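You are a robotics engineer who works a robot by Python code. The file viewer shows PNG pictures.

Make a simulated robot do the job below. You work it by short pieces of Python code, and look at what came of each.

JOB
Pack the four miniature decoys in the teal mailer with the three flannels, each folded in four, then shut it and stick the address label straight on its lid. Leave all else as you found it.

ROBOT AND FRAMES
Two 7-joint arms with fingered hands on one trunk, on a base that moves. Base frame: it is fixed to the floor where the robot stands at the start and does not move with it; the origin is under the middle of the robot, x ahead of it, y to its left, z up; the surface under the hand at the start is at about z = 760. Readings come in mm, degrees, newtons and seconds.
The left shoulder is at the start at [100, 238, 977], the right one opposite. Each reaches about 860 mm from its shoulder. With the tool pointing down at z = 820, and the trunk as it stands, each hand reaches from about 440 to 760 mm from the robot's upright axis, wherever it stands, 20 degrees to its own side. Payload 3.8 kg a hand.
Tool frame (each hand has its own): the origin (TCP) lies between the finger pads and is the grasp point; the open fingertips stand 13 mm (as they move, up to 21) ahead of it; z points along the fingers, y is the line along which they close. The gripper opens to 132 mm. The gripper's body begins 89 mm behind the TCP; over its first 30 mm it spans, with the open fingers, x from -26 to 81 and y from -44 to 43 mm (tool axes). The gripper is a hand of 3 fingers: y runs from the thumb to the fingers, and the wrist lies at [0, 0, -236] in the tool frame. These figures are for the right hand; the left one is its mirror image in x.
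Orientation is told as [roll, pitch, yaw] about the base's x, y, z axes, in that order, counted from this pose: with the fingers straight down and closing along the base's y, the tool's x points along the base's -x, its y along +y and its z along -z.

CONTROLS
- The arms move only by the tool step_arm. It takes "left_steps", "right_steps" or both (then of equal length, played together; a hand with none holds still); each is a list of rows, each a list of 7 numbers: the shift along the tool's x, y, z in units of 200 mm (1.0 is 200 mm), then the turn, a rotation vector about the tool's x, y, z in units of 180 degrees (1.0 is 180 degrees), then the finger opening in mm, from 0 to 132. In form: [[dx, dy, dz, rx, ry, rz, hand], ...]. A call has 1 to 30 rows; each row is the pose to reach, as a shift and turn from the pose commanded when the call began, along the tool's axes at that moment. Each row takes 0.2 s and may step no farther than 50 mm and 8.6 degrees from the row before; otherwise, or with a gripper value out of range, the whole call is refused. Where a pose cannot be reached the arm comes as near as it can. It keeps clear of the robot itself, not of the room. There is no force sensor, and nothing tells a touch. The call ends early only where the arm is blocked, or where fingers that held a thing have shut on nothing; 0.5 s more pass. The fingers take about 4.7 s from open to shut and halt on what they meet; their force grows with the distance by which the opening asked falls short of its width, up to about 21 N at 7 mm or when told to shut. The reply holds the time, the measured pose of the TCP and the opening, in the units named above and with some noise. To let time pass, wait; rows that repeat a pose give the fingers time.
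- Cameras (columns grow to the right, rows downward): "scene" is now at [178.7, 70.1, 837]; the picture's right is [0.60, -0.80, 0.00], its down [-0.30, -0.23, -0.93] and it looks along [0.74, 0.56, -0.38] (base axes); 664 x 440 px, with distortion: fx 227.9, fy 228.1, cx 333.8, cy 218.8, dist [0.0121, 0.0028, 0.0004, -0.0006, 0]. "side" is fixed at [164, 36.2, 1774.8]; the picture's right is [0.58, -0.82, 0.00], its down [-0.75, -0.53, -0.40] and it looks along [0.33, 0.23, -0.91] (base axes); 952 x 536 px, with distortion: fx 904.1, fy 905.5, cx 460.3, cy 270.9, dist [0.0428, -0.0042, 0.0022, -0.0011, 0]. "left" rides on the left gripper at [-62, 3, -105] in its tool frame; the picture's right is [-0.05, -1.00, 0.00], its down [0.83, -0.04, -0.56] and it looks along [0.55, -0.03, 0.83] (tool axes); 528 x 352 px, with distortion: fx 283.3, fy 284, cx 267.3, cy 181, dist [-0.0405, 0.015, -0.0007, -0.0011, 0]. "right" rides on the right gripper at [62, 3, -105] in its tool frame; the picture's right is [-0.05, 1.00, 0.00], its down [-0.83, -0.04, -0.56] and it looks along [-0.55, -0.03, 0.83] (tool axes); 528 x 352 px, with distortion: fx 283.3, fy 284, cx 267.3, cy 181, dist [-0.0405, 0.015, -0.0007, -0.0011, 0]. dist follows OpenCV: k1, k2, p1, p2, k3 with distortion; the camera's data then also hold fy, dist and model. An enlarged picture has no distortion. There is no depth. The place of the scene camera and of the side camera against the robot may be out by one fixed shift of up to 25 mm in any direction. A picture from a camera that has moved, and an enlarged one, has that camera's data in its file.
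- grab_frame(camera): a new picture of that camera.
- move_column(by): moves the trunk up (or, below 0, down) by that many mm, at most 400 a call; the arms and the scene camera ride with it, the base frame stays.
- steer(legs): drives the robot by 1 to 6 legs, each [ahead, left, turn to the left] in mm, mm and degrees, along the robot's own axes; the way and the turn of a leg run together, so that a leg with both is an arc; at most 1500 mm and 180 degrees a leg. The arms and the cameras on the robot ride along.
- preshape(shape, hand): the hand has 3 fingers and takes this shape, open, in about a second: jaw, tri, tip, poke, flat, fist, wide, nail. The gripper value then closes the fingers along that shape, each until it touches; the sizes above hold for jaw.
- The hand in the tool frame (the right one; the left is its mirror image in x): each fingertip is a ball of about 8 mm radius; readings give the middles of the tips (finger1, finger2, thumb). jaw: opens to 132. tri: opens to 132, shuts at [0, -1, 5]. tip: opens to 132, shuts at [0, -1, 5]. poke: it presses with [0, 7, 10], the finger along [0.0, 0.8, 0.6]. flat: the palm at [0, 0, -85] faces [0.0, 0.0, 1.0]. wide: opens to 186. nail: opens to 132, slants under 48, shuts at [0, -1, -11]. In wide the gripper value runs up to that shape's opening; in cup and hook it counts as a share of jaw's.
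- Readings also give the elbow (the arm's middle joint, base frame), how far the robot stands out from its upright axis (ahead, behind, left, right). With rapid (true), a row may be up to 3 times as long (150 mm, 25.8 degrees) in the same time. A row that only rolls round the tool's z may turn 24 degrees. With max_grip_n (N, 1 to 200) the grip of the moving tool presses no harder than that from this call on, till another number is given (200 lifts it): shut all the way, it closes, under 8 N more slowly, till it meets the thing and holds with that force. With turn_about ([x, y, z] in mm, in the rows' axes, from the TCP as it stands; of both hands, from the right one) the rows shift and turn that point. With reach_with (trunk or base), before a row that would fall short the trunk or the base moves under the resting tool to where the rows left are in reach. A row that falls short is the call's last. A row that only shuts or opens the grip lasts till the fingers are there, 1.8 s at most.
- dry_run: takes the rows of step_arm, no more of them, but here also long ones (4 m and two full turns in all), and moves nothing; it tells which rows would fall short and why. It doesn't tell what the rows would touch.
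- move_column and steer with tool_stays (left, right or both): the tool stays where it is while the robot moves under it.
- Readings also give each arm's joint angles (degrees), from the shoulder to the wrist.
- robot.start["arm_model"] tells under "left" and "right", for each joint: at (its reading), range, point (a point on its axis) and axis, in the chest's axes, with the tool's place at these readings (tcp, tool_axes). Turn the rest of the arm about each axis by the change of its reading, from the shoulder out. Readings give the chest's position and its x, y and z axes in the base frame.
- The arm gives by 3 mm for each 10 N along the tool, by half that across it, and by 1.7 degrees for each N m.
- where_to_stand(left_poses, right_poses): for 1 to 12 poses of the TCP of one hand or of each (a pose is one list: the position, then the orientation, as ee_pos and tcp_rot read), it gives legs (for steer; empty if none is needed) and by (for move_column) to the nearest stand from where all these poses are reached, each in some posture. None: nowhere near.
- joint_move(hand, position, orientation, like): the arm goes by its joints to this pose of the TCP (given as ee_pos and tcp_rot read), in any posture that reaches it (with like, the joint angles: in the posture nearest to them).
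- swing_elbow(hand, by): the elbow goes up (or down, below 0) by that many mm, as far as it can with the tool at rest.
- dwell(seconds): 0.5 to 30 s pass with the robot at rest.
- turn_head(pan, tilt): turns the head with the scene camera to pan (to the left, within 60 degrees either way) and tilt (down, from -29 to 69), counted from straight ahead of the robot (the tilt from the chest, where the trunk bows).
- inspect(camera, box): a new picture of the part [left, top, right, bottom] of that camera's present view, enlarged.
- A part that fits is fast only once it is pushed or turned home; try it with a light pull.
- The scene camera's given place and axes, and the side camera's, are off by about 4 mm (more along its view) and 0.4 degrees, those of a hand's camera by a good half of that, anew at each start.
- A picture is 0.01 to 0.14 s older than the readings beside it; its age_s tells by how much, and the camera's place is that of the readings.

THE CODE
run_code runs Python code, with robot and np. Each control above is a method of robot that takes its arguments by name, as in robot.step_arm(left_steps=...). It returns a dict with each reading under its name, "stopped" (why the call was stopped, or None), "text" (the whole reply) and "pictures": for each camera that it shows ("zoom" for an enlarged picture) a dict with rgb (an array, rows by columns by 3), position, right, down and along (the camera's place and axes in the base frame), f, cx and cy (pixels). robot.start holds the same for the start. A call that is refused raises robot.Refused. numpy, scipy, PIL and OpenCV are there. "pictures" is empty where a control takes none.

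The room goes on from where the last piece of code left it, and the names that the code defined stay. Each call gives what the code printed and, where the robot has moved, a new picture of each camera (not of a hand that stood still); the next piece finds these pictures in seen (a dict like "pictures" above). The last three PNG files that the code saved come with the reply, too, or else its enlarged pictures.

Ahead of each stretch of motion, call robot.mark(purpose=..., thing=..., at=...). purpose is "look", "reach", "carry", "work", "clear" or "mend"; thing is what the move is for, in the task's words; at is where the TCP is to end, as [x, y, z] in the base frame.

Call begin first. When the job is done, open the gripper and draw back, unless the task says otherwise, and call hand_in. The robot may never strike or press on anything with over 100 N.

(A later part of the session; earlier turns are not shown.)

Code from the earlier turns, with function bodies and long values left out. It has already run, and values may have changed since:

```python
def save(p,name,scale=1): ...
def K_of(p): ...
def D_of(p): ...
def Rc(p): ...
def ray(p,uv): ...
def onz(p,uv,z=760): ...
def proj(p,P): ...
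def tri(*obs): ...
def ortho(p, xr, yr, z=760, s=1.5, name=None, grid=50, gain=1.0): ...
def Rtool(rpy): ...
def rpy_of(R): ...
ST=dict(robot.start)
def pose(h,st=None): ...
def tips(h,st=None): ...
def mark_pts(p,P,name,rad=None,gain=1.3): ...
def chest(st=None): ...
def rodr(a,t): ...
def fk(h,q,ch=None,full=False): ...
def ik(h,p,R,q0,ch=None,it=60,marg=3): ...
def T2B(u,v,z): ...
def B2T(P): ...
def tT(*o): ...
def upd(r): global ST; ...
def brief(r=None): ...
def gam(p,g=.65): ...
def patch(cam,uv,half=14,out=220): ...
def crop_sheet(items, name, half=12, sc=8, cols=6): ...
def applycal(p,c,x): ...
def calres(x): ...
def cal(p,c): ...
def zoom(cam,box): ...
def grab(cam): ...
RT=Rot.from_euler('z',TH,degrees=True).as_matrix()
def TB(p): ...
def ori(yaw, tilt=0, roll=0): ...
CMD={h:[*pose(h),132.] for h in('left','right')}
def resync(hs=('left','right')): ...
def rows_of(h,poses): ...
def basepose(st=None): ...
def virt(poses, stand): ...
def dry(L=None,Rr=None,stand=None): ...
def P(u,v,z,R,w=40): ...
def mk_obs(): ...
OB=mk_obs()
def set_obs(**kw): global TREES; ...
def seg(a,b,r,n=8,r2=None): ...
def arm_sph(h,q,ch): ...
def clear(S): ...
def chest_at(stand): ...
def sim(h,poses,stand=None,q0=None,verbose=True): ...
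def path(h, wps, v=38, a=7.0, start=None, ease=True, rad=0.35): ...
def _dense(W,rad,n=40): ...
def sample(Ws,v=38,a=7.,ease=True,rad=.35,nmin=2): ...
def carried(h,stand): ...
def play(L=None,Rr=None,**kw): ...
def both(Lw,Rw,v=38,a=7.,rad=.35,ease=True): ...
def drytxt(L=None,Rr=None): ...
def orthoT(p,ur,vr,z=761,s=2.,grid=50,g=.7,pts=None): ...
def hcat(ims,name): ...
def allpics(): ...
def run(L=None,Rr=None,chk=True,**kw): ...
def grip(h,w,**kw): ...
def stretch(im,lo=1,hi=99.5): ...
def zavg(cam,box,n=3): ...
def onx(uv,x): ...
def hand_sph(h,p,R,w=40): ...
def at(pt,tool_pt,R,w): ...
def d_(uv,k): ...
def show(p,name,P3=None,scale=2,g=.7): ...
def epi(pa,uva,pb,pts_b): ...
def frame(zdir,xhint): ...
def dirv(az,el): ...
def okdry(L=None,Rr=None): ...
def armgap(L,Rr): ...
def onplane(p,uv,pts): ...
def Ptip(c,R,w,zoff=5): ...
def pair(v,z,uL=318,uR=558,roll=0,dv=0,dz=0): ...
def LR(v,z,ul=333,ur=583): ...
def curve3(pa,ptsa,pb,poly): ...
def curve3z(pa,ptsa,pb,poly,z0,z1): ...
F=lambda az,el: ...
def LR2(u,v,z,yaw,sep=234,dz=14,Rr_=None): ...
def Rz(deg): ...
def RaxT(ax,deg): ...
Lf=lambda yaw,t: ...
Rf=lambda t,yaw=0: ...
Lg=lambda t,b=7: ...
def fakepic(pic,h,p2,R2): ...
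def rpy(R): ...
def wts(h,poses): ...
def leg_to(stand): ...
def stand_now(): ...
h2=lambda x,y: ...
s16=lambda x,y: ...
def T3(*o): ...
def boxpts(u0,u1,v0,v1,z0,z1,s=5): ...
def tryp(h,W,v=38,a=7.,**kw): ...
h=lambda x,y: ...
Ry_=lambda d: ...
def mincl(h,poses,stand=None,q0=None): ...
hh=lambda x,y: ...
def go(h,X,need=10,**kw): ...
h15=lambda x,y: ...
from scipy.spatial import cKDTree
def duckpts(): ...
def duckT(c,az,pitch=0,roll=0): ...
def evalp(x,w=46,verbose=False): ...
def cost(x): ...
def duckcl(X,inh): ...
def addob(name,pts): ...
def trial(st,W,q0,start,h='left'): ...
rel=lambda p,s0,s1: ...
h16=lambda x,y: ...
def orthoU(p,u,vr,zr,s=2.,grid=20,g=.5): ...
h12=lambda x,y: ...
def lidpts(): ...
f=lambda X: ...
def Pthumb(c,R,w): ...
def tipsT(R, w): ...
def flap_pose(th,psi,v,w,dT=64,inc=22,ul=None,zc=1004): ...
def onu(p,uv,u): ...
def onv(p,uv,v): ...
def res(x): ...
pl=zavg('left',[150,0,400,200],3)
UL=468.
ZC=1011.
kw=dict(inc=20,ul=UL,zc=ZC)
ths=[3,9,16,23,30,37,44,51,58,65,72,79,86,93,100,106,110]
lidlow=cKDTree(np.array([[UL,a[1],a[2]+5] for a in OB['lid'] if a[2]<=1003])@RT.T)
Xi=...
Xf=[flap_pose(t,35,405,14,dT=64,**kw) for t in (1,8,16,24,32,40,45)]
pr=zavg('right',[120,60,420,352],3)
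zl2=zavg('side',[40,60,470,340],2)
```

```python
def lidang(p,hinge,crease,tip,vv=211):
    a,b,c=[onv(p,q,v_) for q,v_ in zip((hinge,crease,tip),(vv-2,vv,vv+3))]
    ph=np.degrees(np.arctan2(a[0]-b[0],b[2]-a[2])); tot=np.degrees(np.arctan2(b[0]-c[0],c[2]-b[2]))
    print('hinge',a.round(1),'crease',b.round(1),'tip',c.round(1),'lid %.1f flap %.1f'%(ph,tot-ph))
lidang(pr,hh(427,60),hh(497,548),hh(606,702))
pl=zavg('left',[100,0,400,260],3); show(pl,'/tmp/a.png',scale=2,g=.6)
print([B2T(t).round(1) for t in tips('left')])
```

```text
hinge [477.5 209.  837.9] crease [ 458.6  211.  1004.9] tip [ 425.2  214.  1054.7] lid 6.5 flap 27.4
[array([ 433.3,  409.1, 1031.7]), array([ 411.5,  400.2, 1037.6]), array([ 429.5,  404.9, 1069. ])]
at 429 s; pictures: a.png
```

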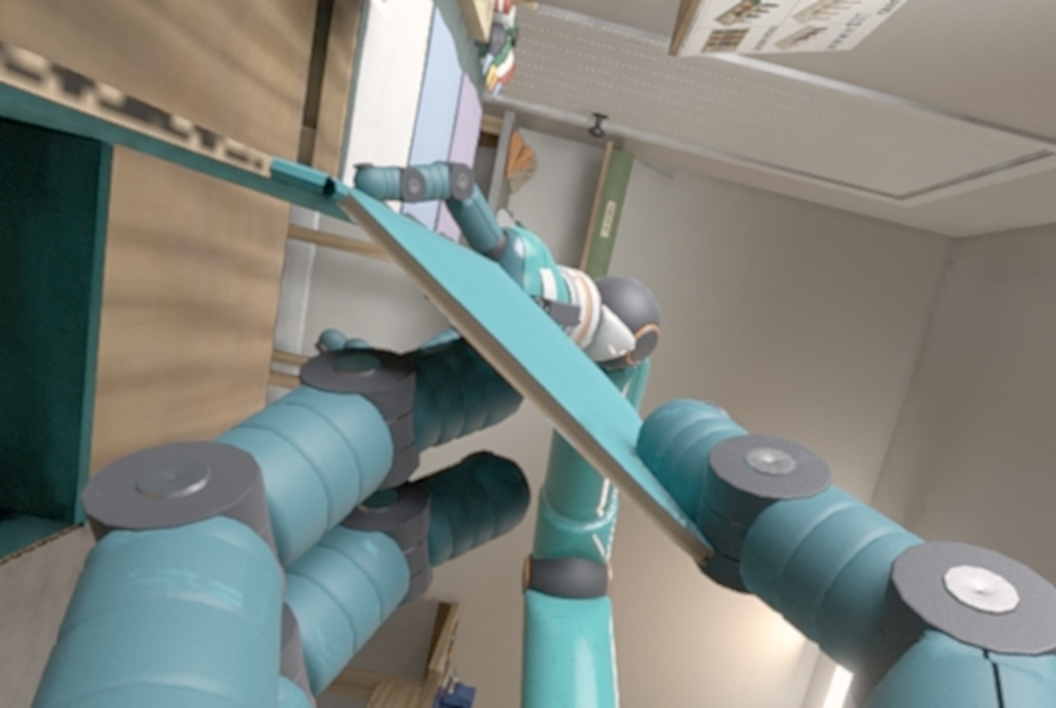

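```python
Cn=onv(pl,hh(340,197),435); Tn=onv(pl,hh(650,505),433); Ln=onv(pl,hh(275,166),439); print(Cn.round(1),Tn.round(1),Ln.round(1),np.degrees(np.arctan2(Cn[0]-Tn[0],Tn[2]-Cn[2])))
print(B2T(pl['position']).round(1))
def thumb_arc(tot,al,C,d=63,off=9.5,v=405,w=14,inc=20):
    t=np.radians(tot); ed=np.array([-np.sin(t),0,np.cos(t)]); eo=np.array([np.cos(t),0,np.sin(t)])
    R=RaxT([0,1,0],-al)@ori(90,-(90-inc))
    return (TB(np.array([C[0],v,C[1]])+d*ed+off*eo)-R@np.array([0,-(w/2+8.6),4]),R,w)
p=thumb_arc(34,80,(Cn[0],Cn[2]),off=5.5); print(B2T(p[0]).round(1),B2T(CMD['left'][0]).round(1),B2T(pose('left')[0]).round(1))
```

```text
[ 453.8  435.  1013. ] [ 424.   433.  1059.6] [ 455.2  439.  1006.4] 32.62994478846113
[ 447.   533.7 1042.4]
[ 419.1  408.8 1053.1] [ 425.2  408.8 1047.4] [ 423.5  409.5 1049.9]
at 429 s; pictures: none, as the robot has not moved
```

```python
Cc=(454,1013)
seq=[(37,84),(44,91),(51,98),(58,105),(65,112),(72,119),(79,125),(86,130),(92,133)]
X=[thumb_arc(t,a,Cc,d=60.5,off=5.4) for t,a in seq]
seq2=[(99,135),(106,136),(112,137),(116,137)]
X2=[thumb_arc(t,a,Cc,d=61,off=6.5) for t,a in seq2]
def lidcloud(ph,u0=468,z0=846):
    return np.array([[u0-(a[2]-843)*np.sin(np.radians(ph)),a[1],z0+(a[2]-843)*np.cos(np.radians(ph))] for a in OB['lid'] if a[2]<=1007])
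lidlow=cKDTree(lidcloud(5)@RT.T)
print([round((lidlow.query(hand_sph('left',*p)[:,:3])[0]-hand_sph('left',*p)[:,3]).min()) for p in X+X2],mincl('left',X+X2)[:2])
t=dry(X+X2,None)['text']; print(t[:100])
if t.startswith('every'):
    r=play(X,None); print(ST['left_fingertips'])
    pr=zavg('right',[120,60,420,352],3); show(pr,'/tmp/a.png',scale=2,g=.55)
    pl=zavg('left',[100,0,400,260],3); show(pl,'/tmp/b.png',scale=2,g=.6)
```

```text
[22, 22, 21, 21, 20, 19, 18, 16, 15, 14, 13, 12, 11] (array([  23.24928263,   51.08561576,  -21.20457583,  111.36561734,
        -22.4948176 ,   40.57503951, -148.15408073]), np.float64(0.2745057279991773))
every row is in reach
left fingertips at the last pose, as now bent (base frame): [[307.0, 505.0, 97
left at [ 402.6  408.7 1004.8] err [-0.4 -0.   0.9] ang 0.4 w 13.1 q [23, 55, -21, 117, -21, 35, -142] elb [ 99. 804. 943.]
[[-12.2, 15.7, 5.0], [12.4, 14.1, 5.5], [0.0, -15.5, 3.6]]
at 431 s; pictures: scene, left, side, a.png, b.png
```

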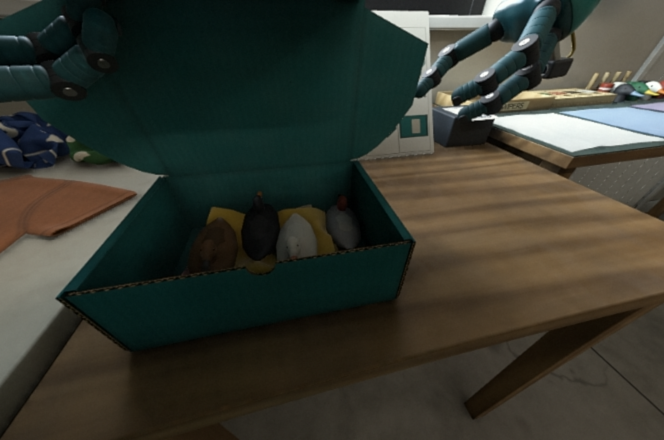

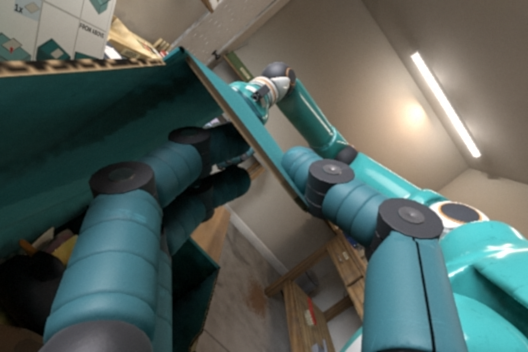

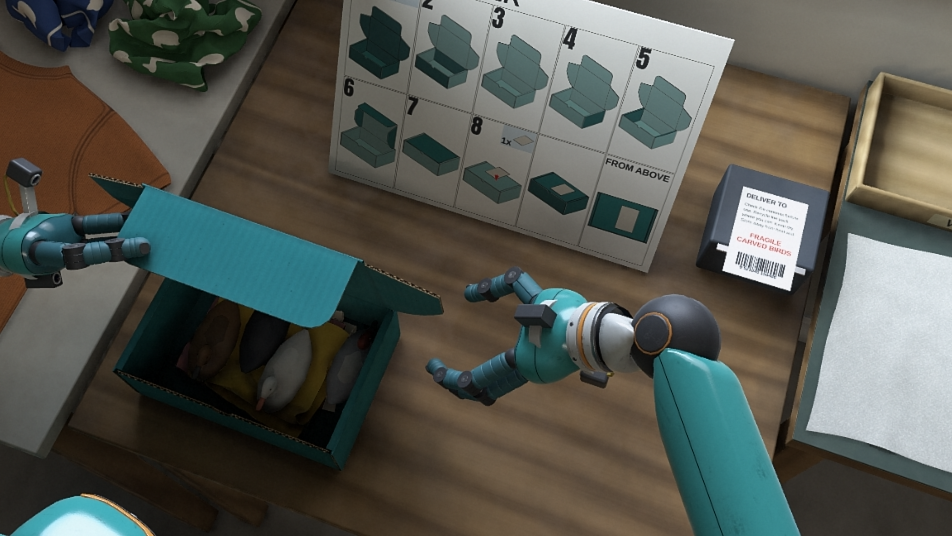

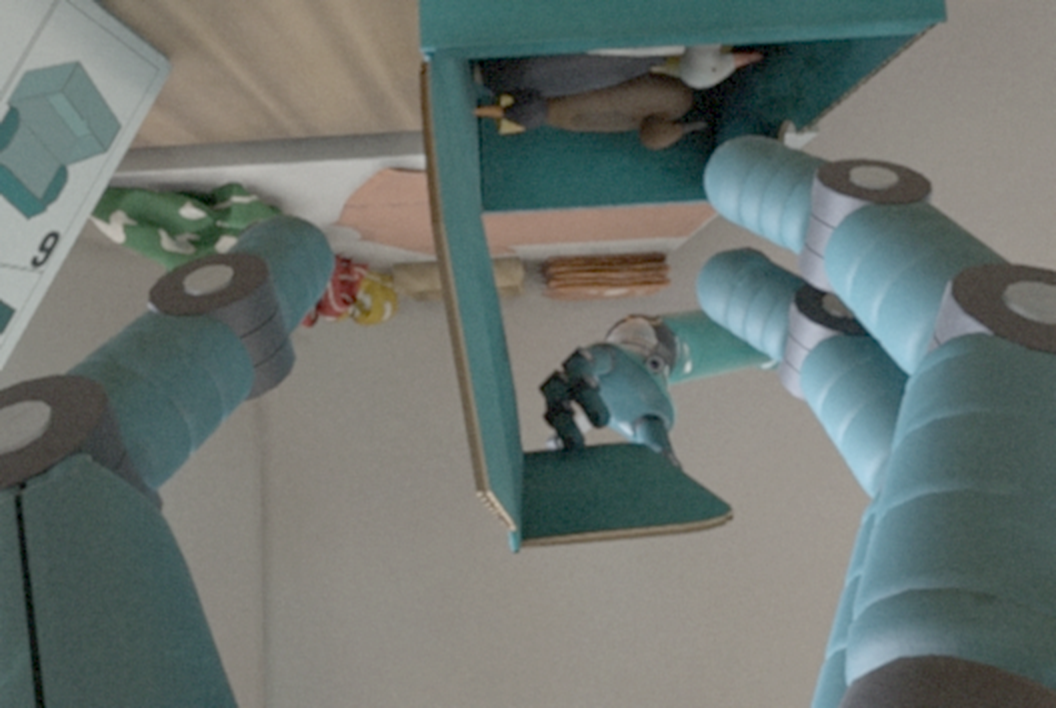

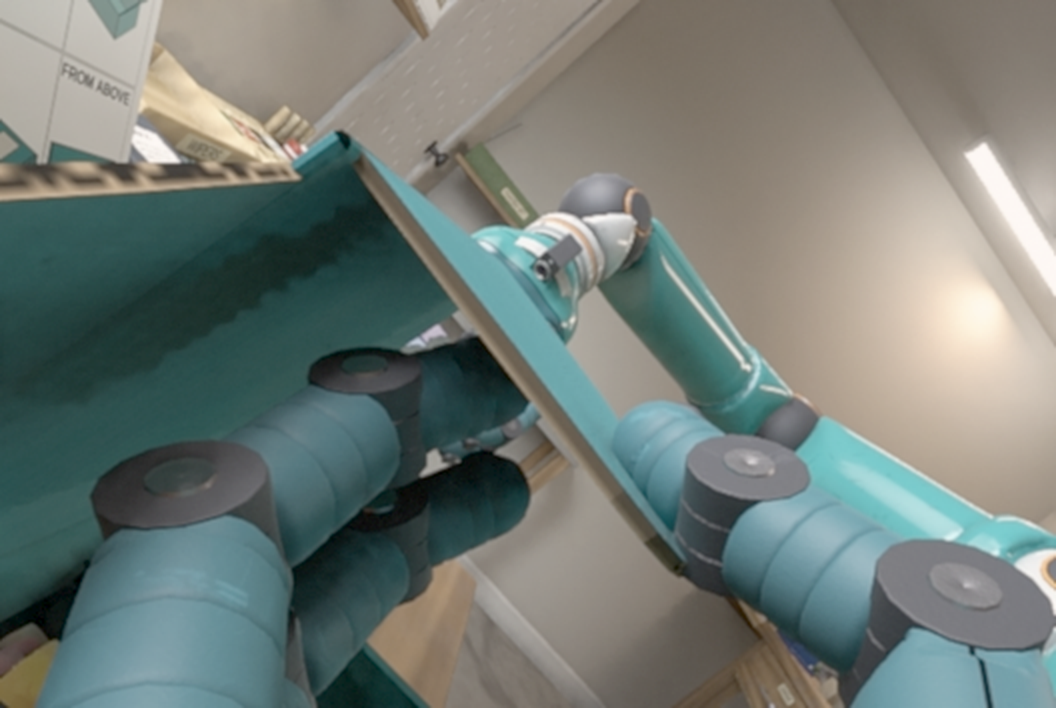

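```python
lidang(pr,hh(427,58),hh(517,546),hh(733,513))
Cn=onv(pl,hh(352,150),435); Tn=onv(pl,hh(650,543),433); print(Cn.round(1),Tn.round(1),np.degrees(np.arctan2(Cn[0]-Tn[0],Tn[2]-Cn[2])))
print([B2T(t).round(1) for t in tips('left')])
```

```text
hinge [477.9 209.  837.2] crease [ 452.4  211.  1004.6] tip [380.8 214.  997. ] lid 8.7 flap 87.4
[ 452.5  435.  1010.6] [ 390.9  433.  1007.2] 93.14096361359881
[array([ 422.9,  408.2, 1002.2]), array([405. , 399.3, 987.9]), array([ 393. ,  405.4, 1017. ])]
at 431 s; pictures: none, as the robot has not moved
```

```python
Cc=(453.5,1011)
X2=[thumb_arc(t,a,Cc,d=60.5,off=7) for t,a in [(99,134),(106,135),(113,136),(119,136)]]
r=play(X2,None); print(ST['left_fingertips'])
pr=zavg('right',[120,60,420,352],3); a_=show(pr,None,scale=2,g=.55); a_.save('/tmp/a.png')
p0,R_,_=CMD['left']; yv=R_[:,1]
X3=[(p0-yv*k*2.5,R_,14+k*6) for k in (1,2,3,4)]
r=play(X3,None); print(ST['left_fingertips'])
pr2=zavg('right',[120,60,420,352],3); show(pr2,'/tmp/b.png',scale=2,g=.55)
pl=zavg('left',[100,0,400,260],3); show(pl,'/tmp/c.png',scale=2,g=.6)
```

```text
left at [406.8 408.  977.7] err [-0.7 -0.7  1.7] ang 0.2 w 12.8 q [23, 51, -21, 111, -23, 40, -147] elb [ 98. 790. 924.]
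[[-11.9, 11.4, 3.4], [12.4, 14.1, 5.5], [0.4, -14.6, 2.7]]
left at [399.7 408.9 983.3] err [-0.5  0.1  0.4] ang 0.2 w 43.0 q [22, 51, -20, 113, -23, 39, -147] elb [ 92. 793. 927.]
[[-12.1, 27.0, 5.2], [12.2, 26.7, 6.7], [-0.1, -32.7, 3.8]]
at 433 s; pictures: scene, left, side, a.png, b.png, c.png
```

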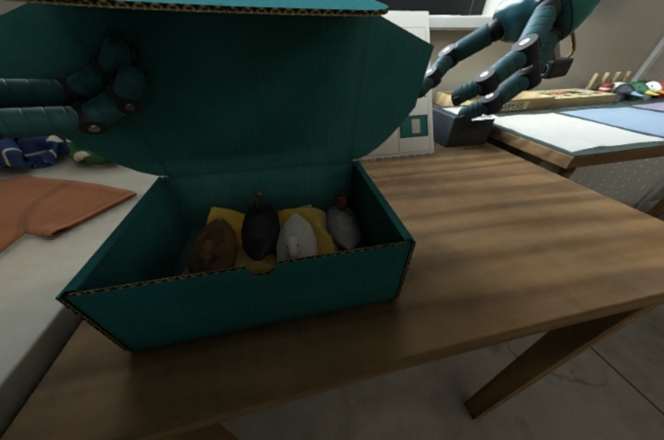

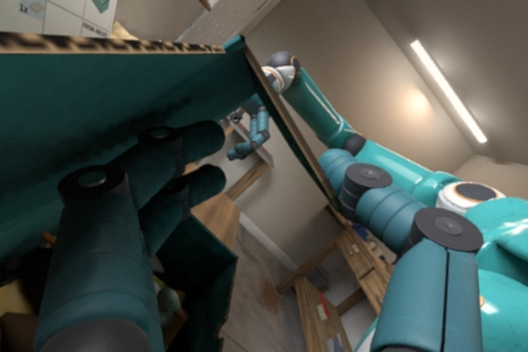

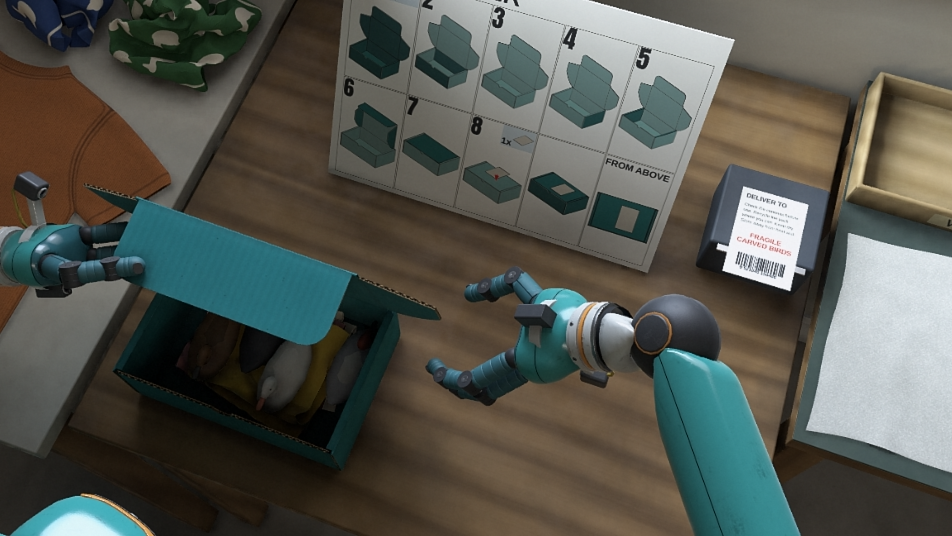

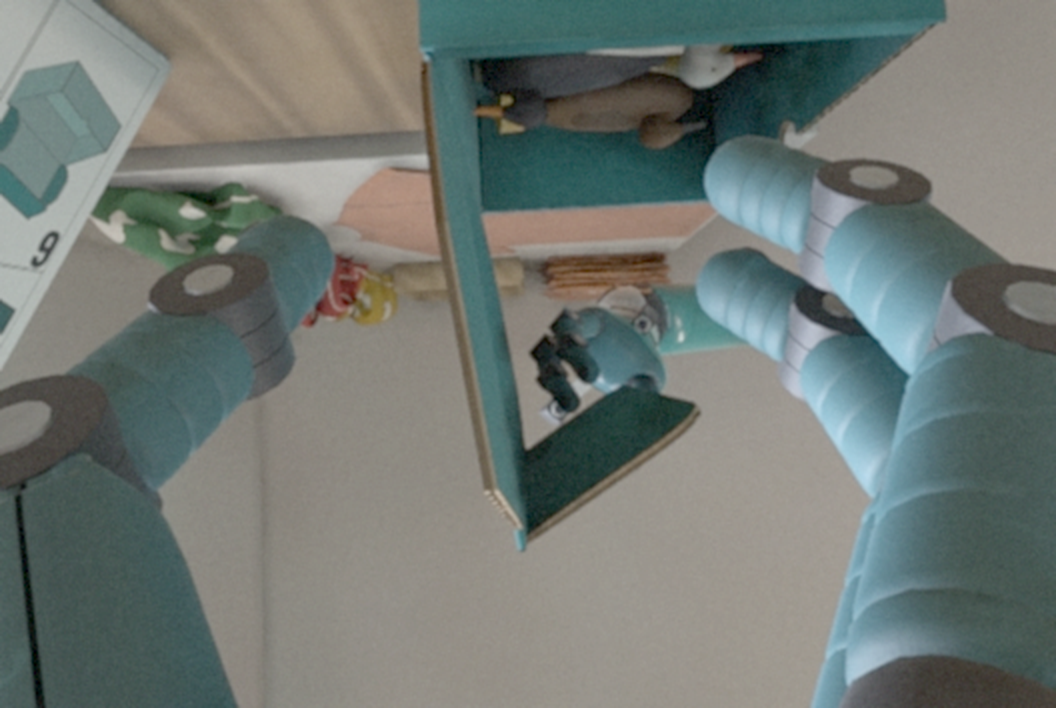

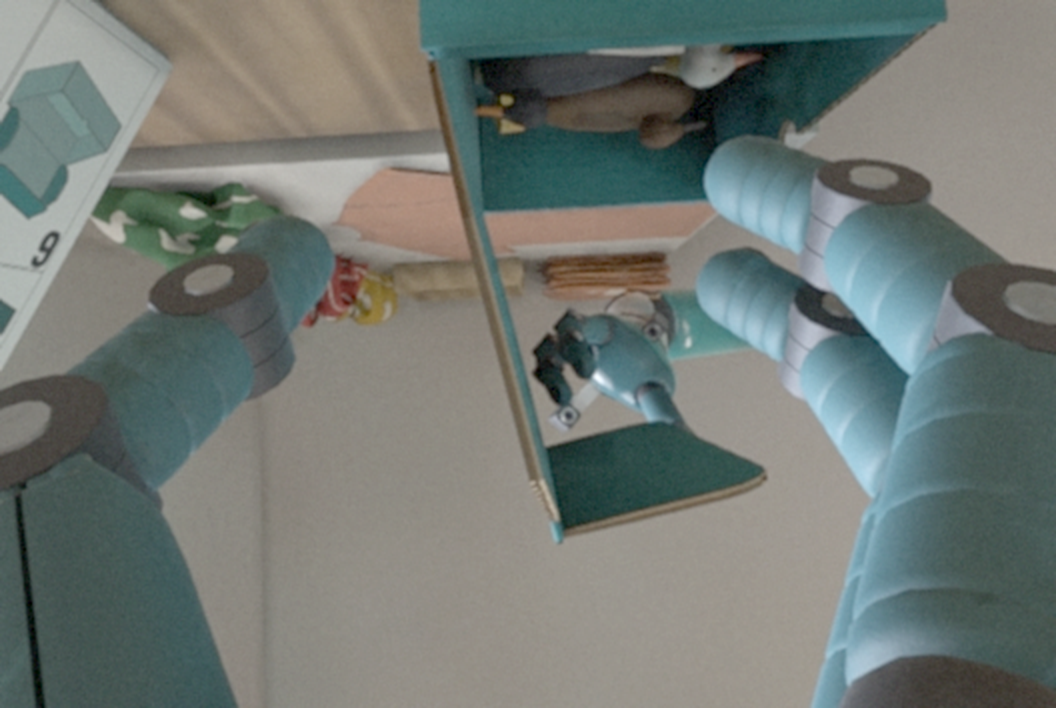

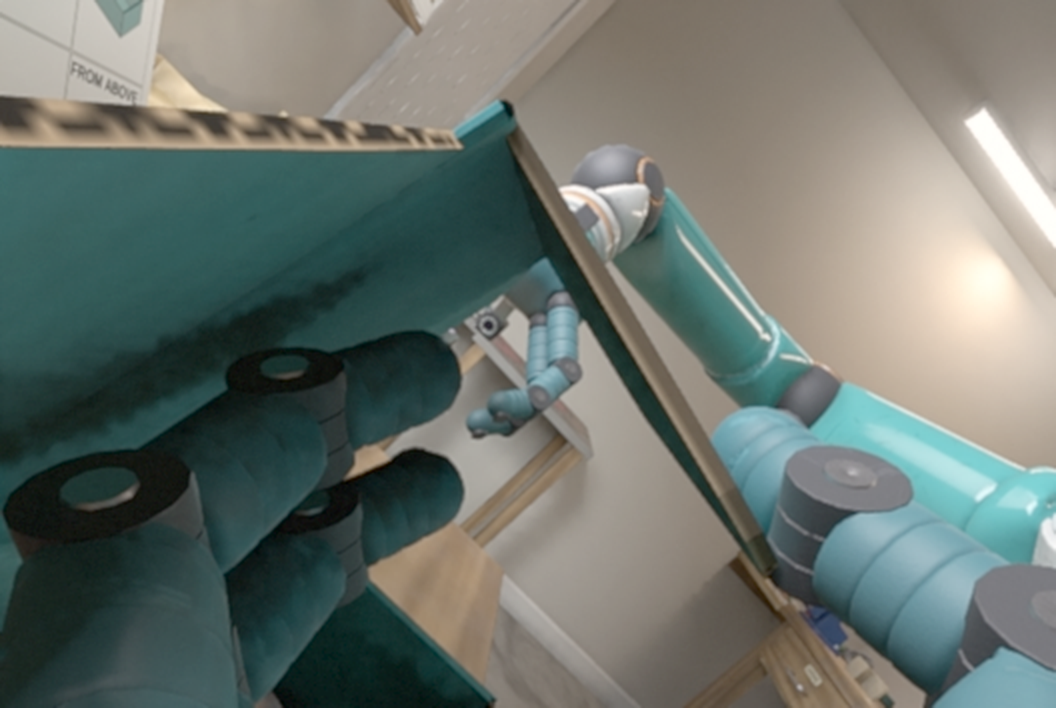

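```python
lidang(pr,hh(427,58),hh(523,545),hh(698,410)); lidang(pr2,hh(427,58),hh(560,535),hh(766,476))
Cn=onv(pl,hh(510,125),435); print(Cn.round(1),[B2T(t).round(1) for t in tips('left')])
p0,R_,_=CMD['left']
Cb=TB([Cn[0]+4,405,Cn[2]])
X=[]
for a in (5,11,17,23,28):
    Rr_=RaxT([0,1,0],a); X.append((Cb+Rr_@(p0-Cb)+TB([0,a*.2,0]),Rr_@R_,40))
robot.mark(purpose='clear',thing="mailer's front flap",at=TB([400,500,1020]).tolist())
r=play(X,None); print(ST['left_fingertips'],[B2T(t).round(1) for t in tips('left')])
pr2=zavg('right',[120,60,420,352],3); show(pr2,'/tmp/b.png',scale=2,g=.55)
pl=zavg('left',[100,0,400,260],3); show(pl,'/tmp/c.png',scale=2,g=.6)
```

```text
hinge [477.9 209.  837.2] crease [ 450.4  211.  1004.3] tip [390.  214.  963.1] lid 9.3 flap 115.0
hinge [478.  209.  837.2] crease [ 438.3  211.  1001.5] tip [369.2 214.  985.4] lid 13.6 flap 89.5
[ 438.6  435.  1007.6] [array([428.3, 408.2, 974. ]), array([412.6, 398.4, 958.2]), array([ 377.2,  405.3, 1007.1])]
left at [ 393.6  414.2 1005.5] err [-0.  -0.1 -0.2] ang 0.3 w 39.7 q [23, 67, -24, 125, -12, 24, -123] elb [  99.  841. 1000.]
[[-11.2, 28.3, 4.7], [11.1, 27.9, 6.1], [0.8, -29.0, 5.4]] [array([413.8, 413.6, 982.2]), array([394.2, 404.7, 976.4]), array([ 385.8,  408.9, 1033.5])]
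at 435 s; pictures: scene, left, side, b.png, c.png
```

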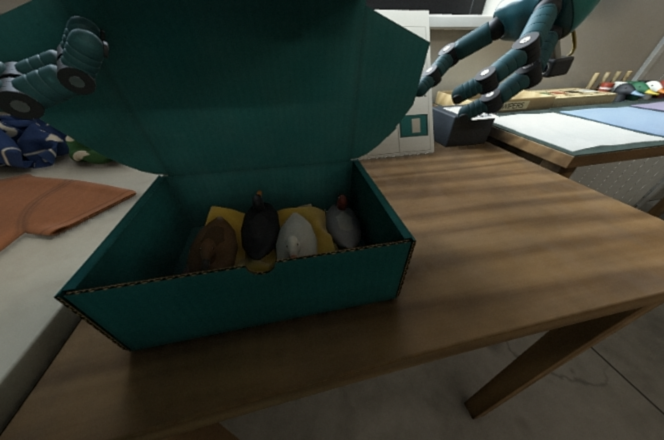

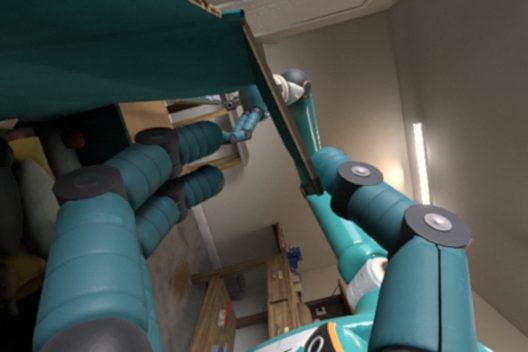

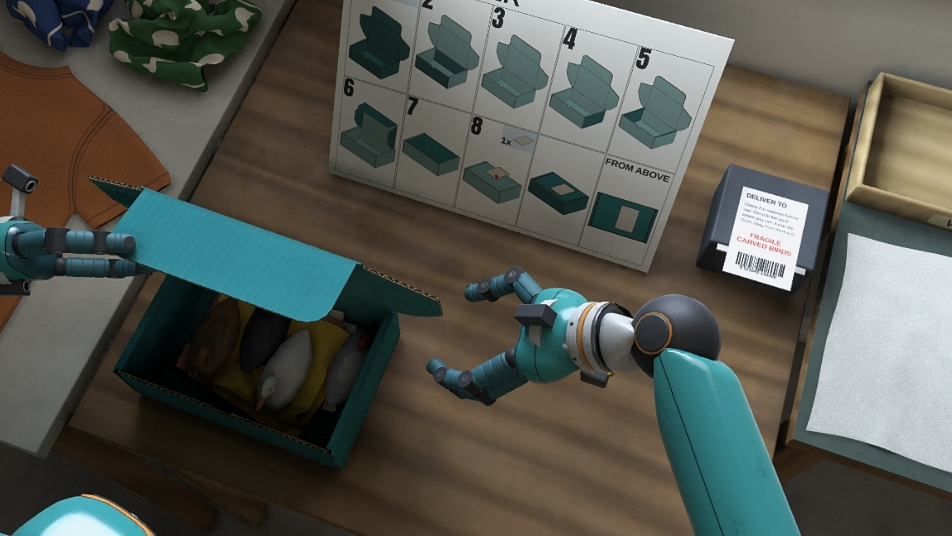

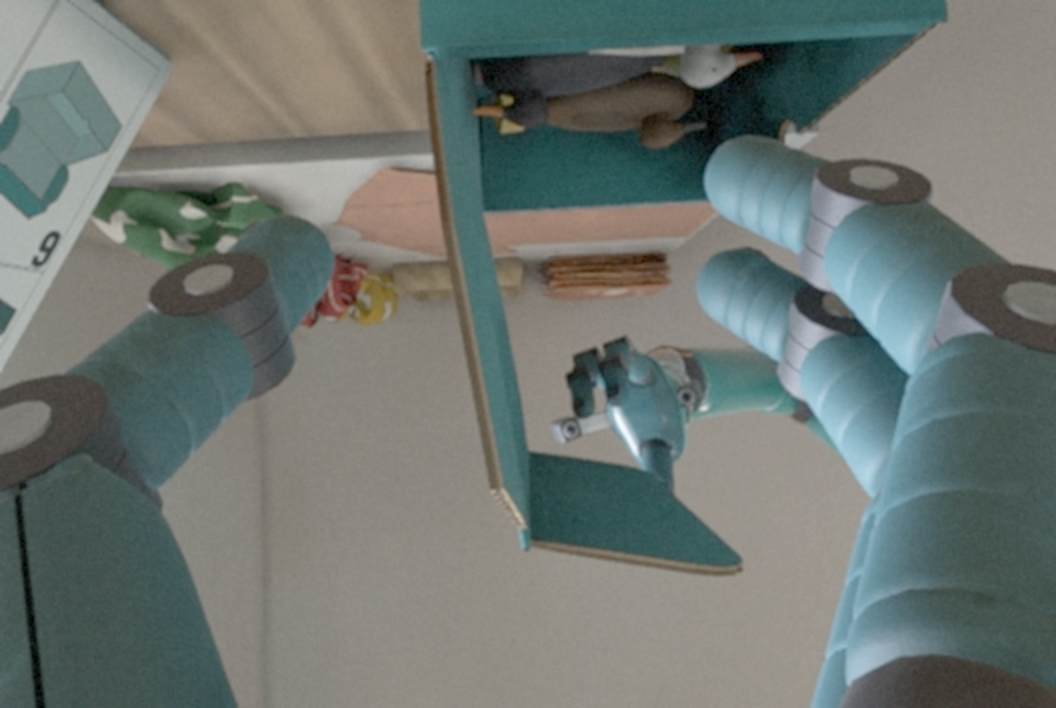

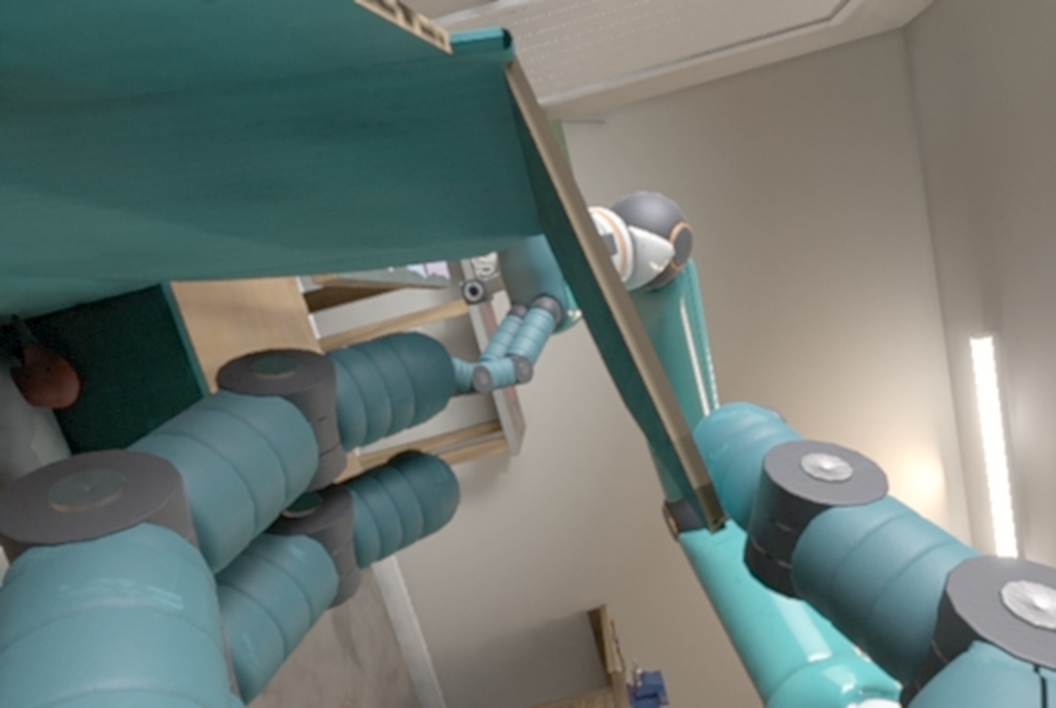

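```python
lidang(pr2,hh(427,58),hh(527,544),hh(742,569))
Cn=onv(pl,hh(508,62),435); Tn=onv(pl,hh(705,487),433); tt=np.arctan2(Cn[0]-Tn[0],Tn[2]-Cn[2]); th_=B2T(tips('left')[2])
print(Cn.round(1),Tn.round(1),np.degrees(tt),'thumb offset',(th_[0]-Cn[0])*np.cos(tt)+(th_[2]-Cn[2])*np.sin(tt))
z_=zavg('left',[270,110,350,200],4); show(z_,'/tmp/a.png',scale=2,g=.6)
z2=zavg('side',[90,210,170,280],3); show(z2,'/tmp/b.png',scale=1,g=.7)
```

```text
hinge [478.2 209.  837.2] crease [ 449.4  211.  1004.1] tip [ 379.4  214.  1015. ] lid 9.8 flap 71.4
[ 447.6  435.  1010.2] [ 388.4  433.  1022.3] 78.45916923972779 thumb offset 10.400044366866911
at 435 s; pictures: a.png, b.png
```

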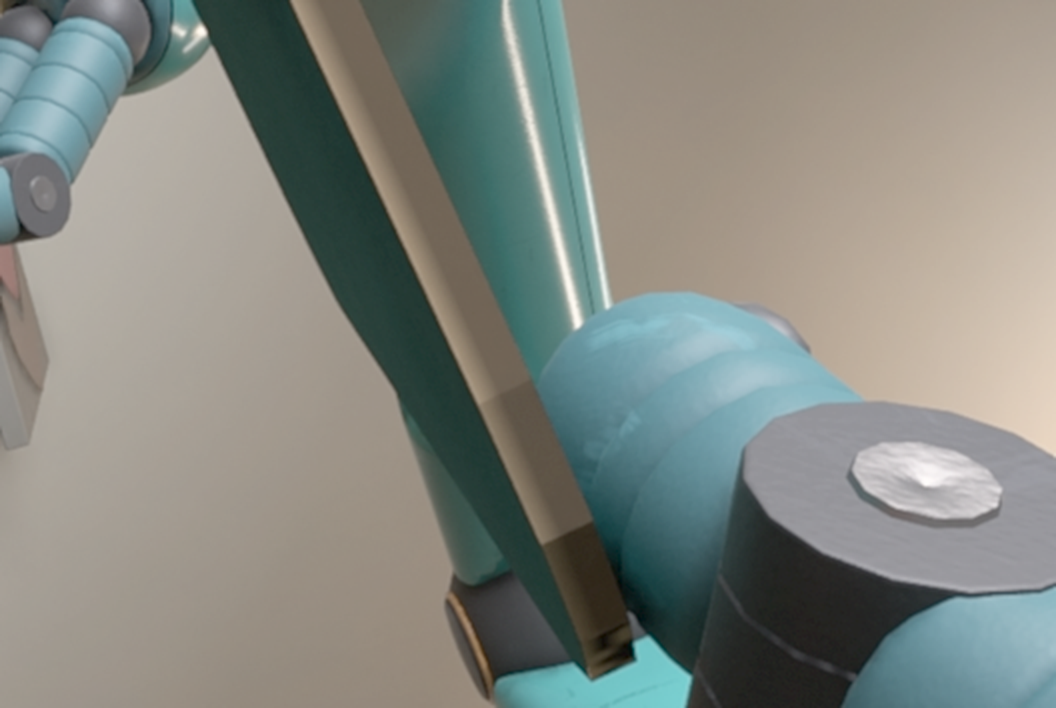

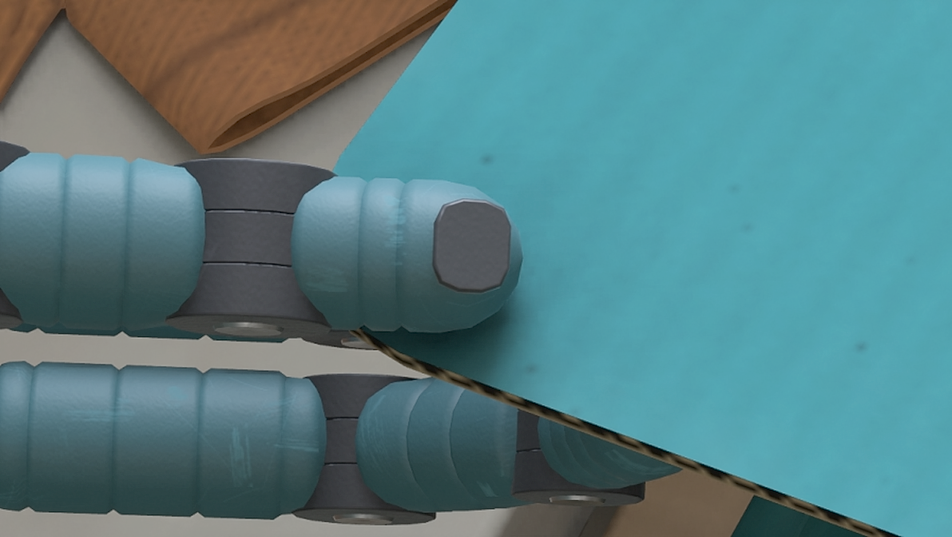

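```python
p0,R_,_=CMD['left']; Cb=TB([452,405,1010])
X=[]
for a,dv in ((6,2),(12,7),(18,16),(22,32),(26,55),(30,75)):
    Rr_=RaxT([0,1,0],a); X.append((Cb+Rr_@(p0-Cb)+TB([0,dv,0]),Rr_@R_,46))
lidlow=cKDTree(lidcloud(10,470)@RT.T)
print([round((lidlow.query(hand_sph('left',*p)[:,:3])[0]-hand_sph('left',*p)[:,3]).min()) for p in X])
r=play(X,None)
pr2=zavg('right',[120,60,420,352],3); show(pr2,'/tmp/b.png',scale=2,g=.55)
```

```text
[25, 26, 28, 28, 31, 35]
left at [ 398.8  489.9 1035.6] err [-0.5  0.5  0.1] ang 0.3 w 46.7 q [18, 92, -17, 124, 7, 32, -100] elb [  83.  875. 1132.]
at 437 s; pictures: scene, left, side, b.png
```

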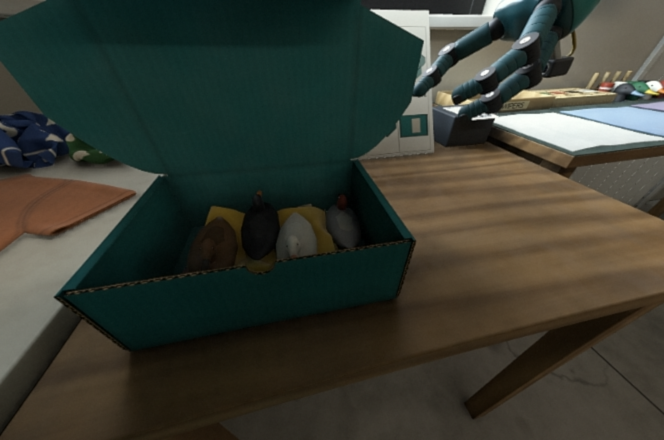

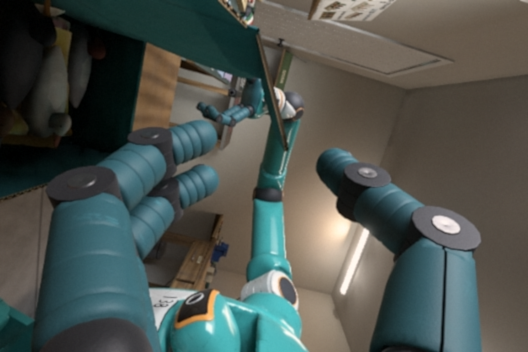

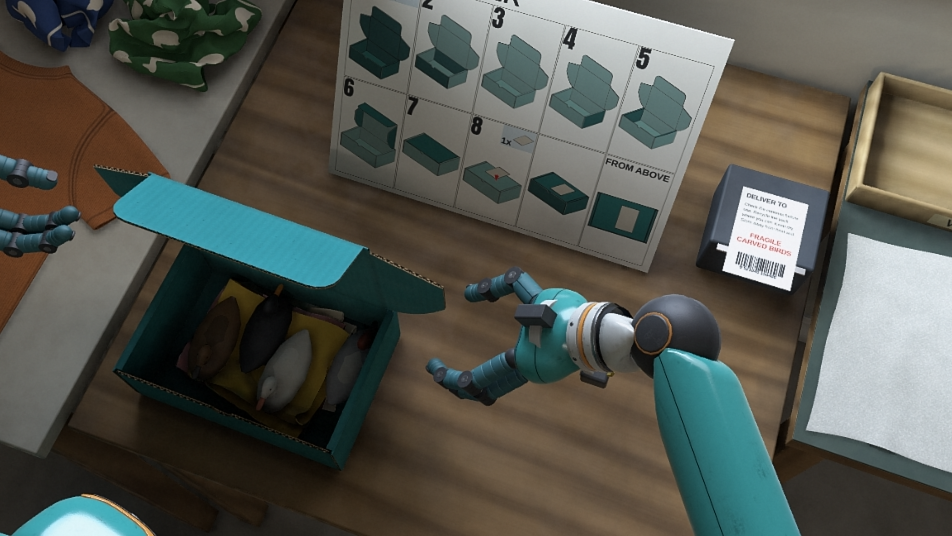

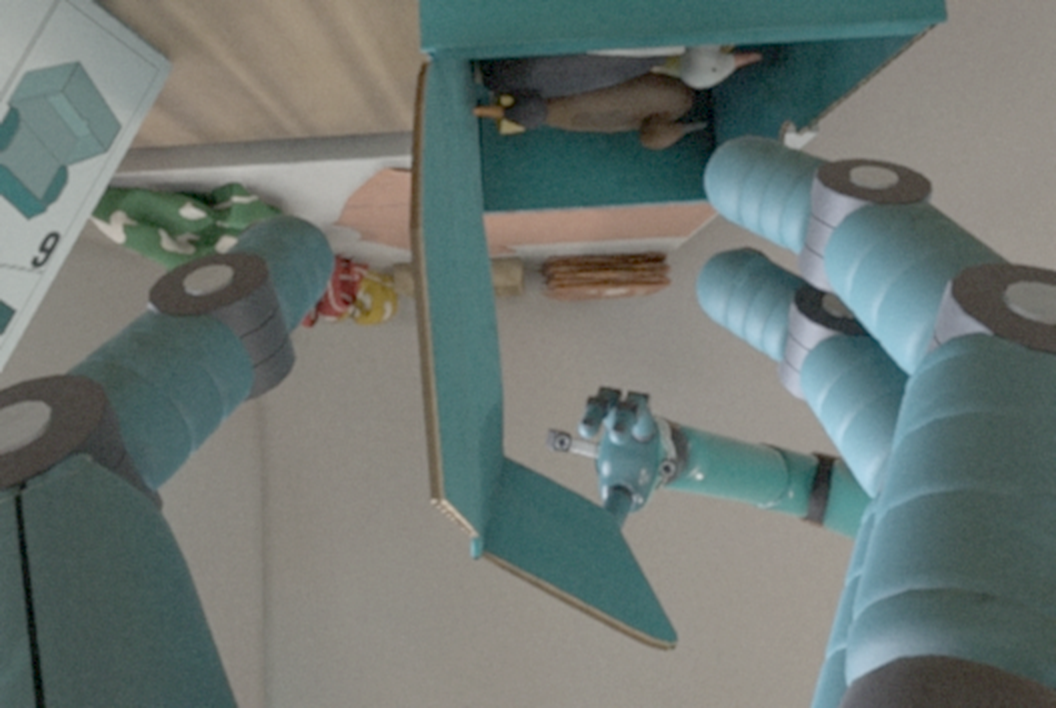

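```python
lidang(pr2,hh(427,58),hh(478,549),hh(676,644))
zb1=zavg('side',[90,330,410,480],3); show(zb1,'/tmp/a.png',scale=1.1,g=.5)
zb2=zavg('scene',[40,140,440,370],4); show(zb2,'/tmp/b.png',scale=1.6,g=.45)
```

```text
hinge [477.9 209.  837.1] crease [ 465.4  211.  1005. ] tip [ 402.3  214.  1037.5] lid 4.3 flap 58.4
at 437 s; pictures: a.png, b.png
```

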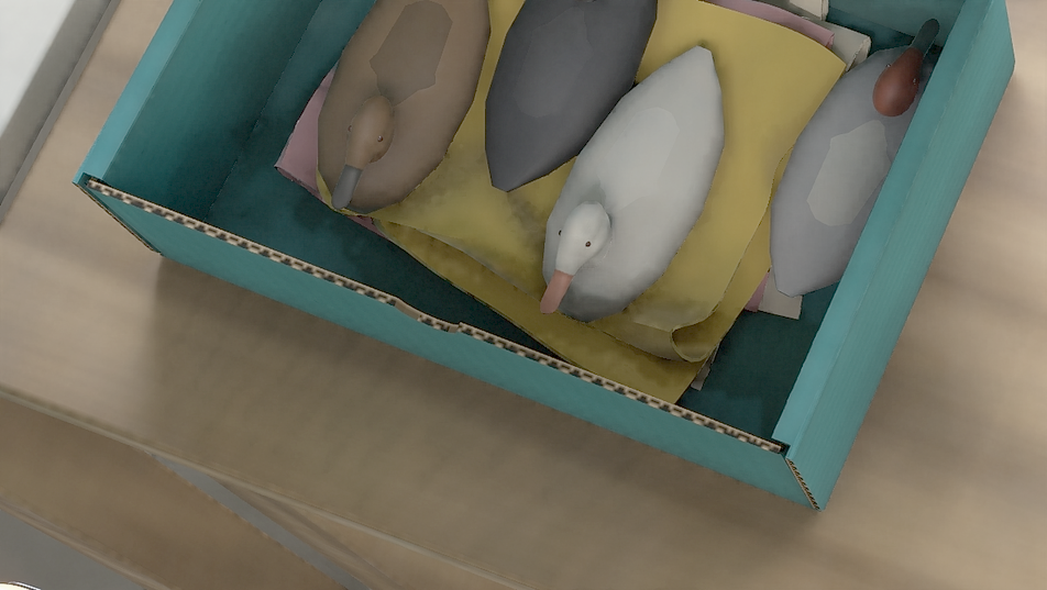

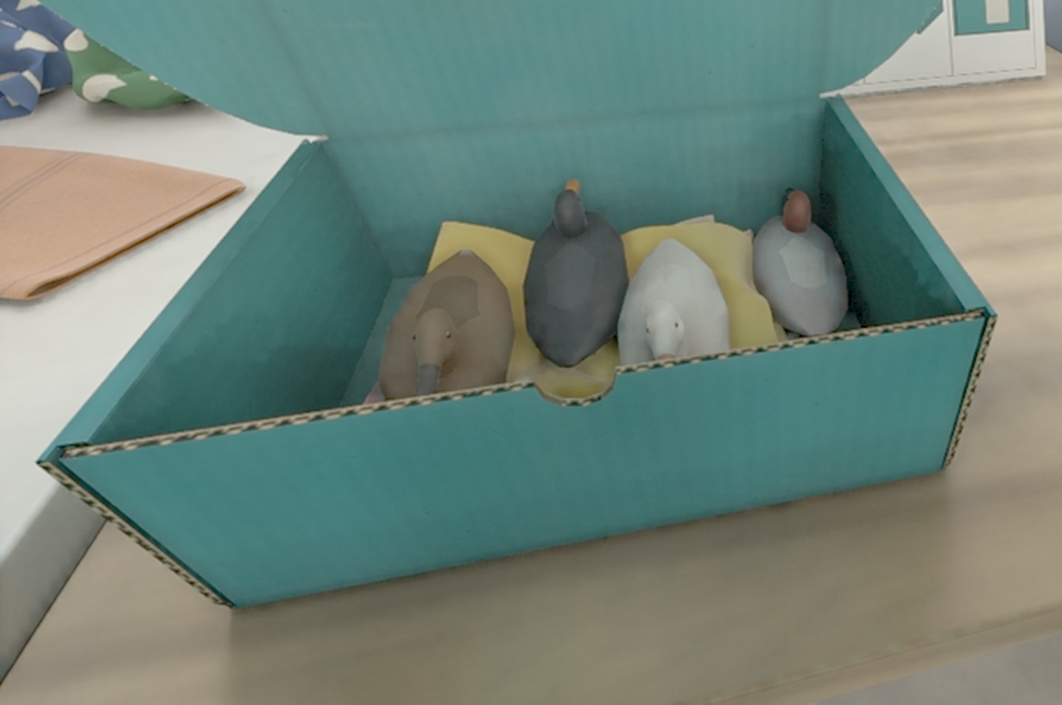

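```python
zb3=zavg('side',[330,225,470,345],3); show(zb3,'/tmp/a.png',scale=1,g=.5)
zb4=zavg('scene',[300,0,460,190],4); show(zb4,'/tmp/b.png',scale=1.6,g=.45)
zb5=zavg('side',[80,150,220,270],3); show(zb5,'/tmp/c.png',scale=1,g=.5)
h11=lambda x,y:((x+.5)/1.1-.5,(y+.5)/1.1-.5)
print('FL top',T3((zb1,h11(73,181)),(zb2,h16(37,462))),'FL bot',T3((zb1,h11(160,256)),(zb2,h16(232,607))),'FR bot',T3((zb1,h11(821,512)),(zb2,h16(948,469))))
print('front rim L',T3((zb1,h11(90,183)),(zb2,h16(64,452))),'front rim R',T3((zb1,h11(783,447)),(zb2,h16(982,314))))
```

```text
FL top (array([307.3, 449.2, 844.6]), [0.3, 0.3]) FL bot (array([306.8, 446.2, 763.9]), [0.1, 0.1]) FR bot (array([306. , 196.9, 759.8]), [0.6, 0.6])
front rim L (array([308.4, 443.5, 845.5]), [0.5, 0.5]) front rim R (array([308.5, 200.1, 842.2]), [0.4, 0.4])
at 437 s; pictures: a.png, b.png, c.png
```

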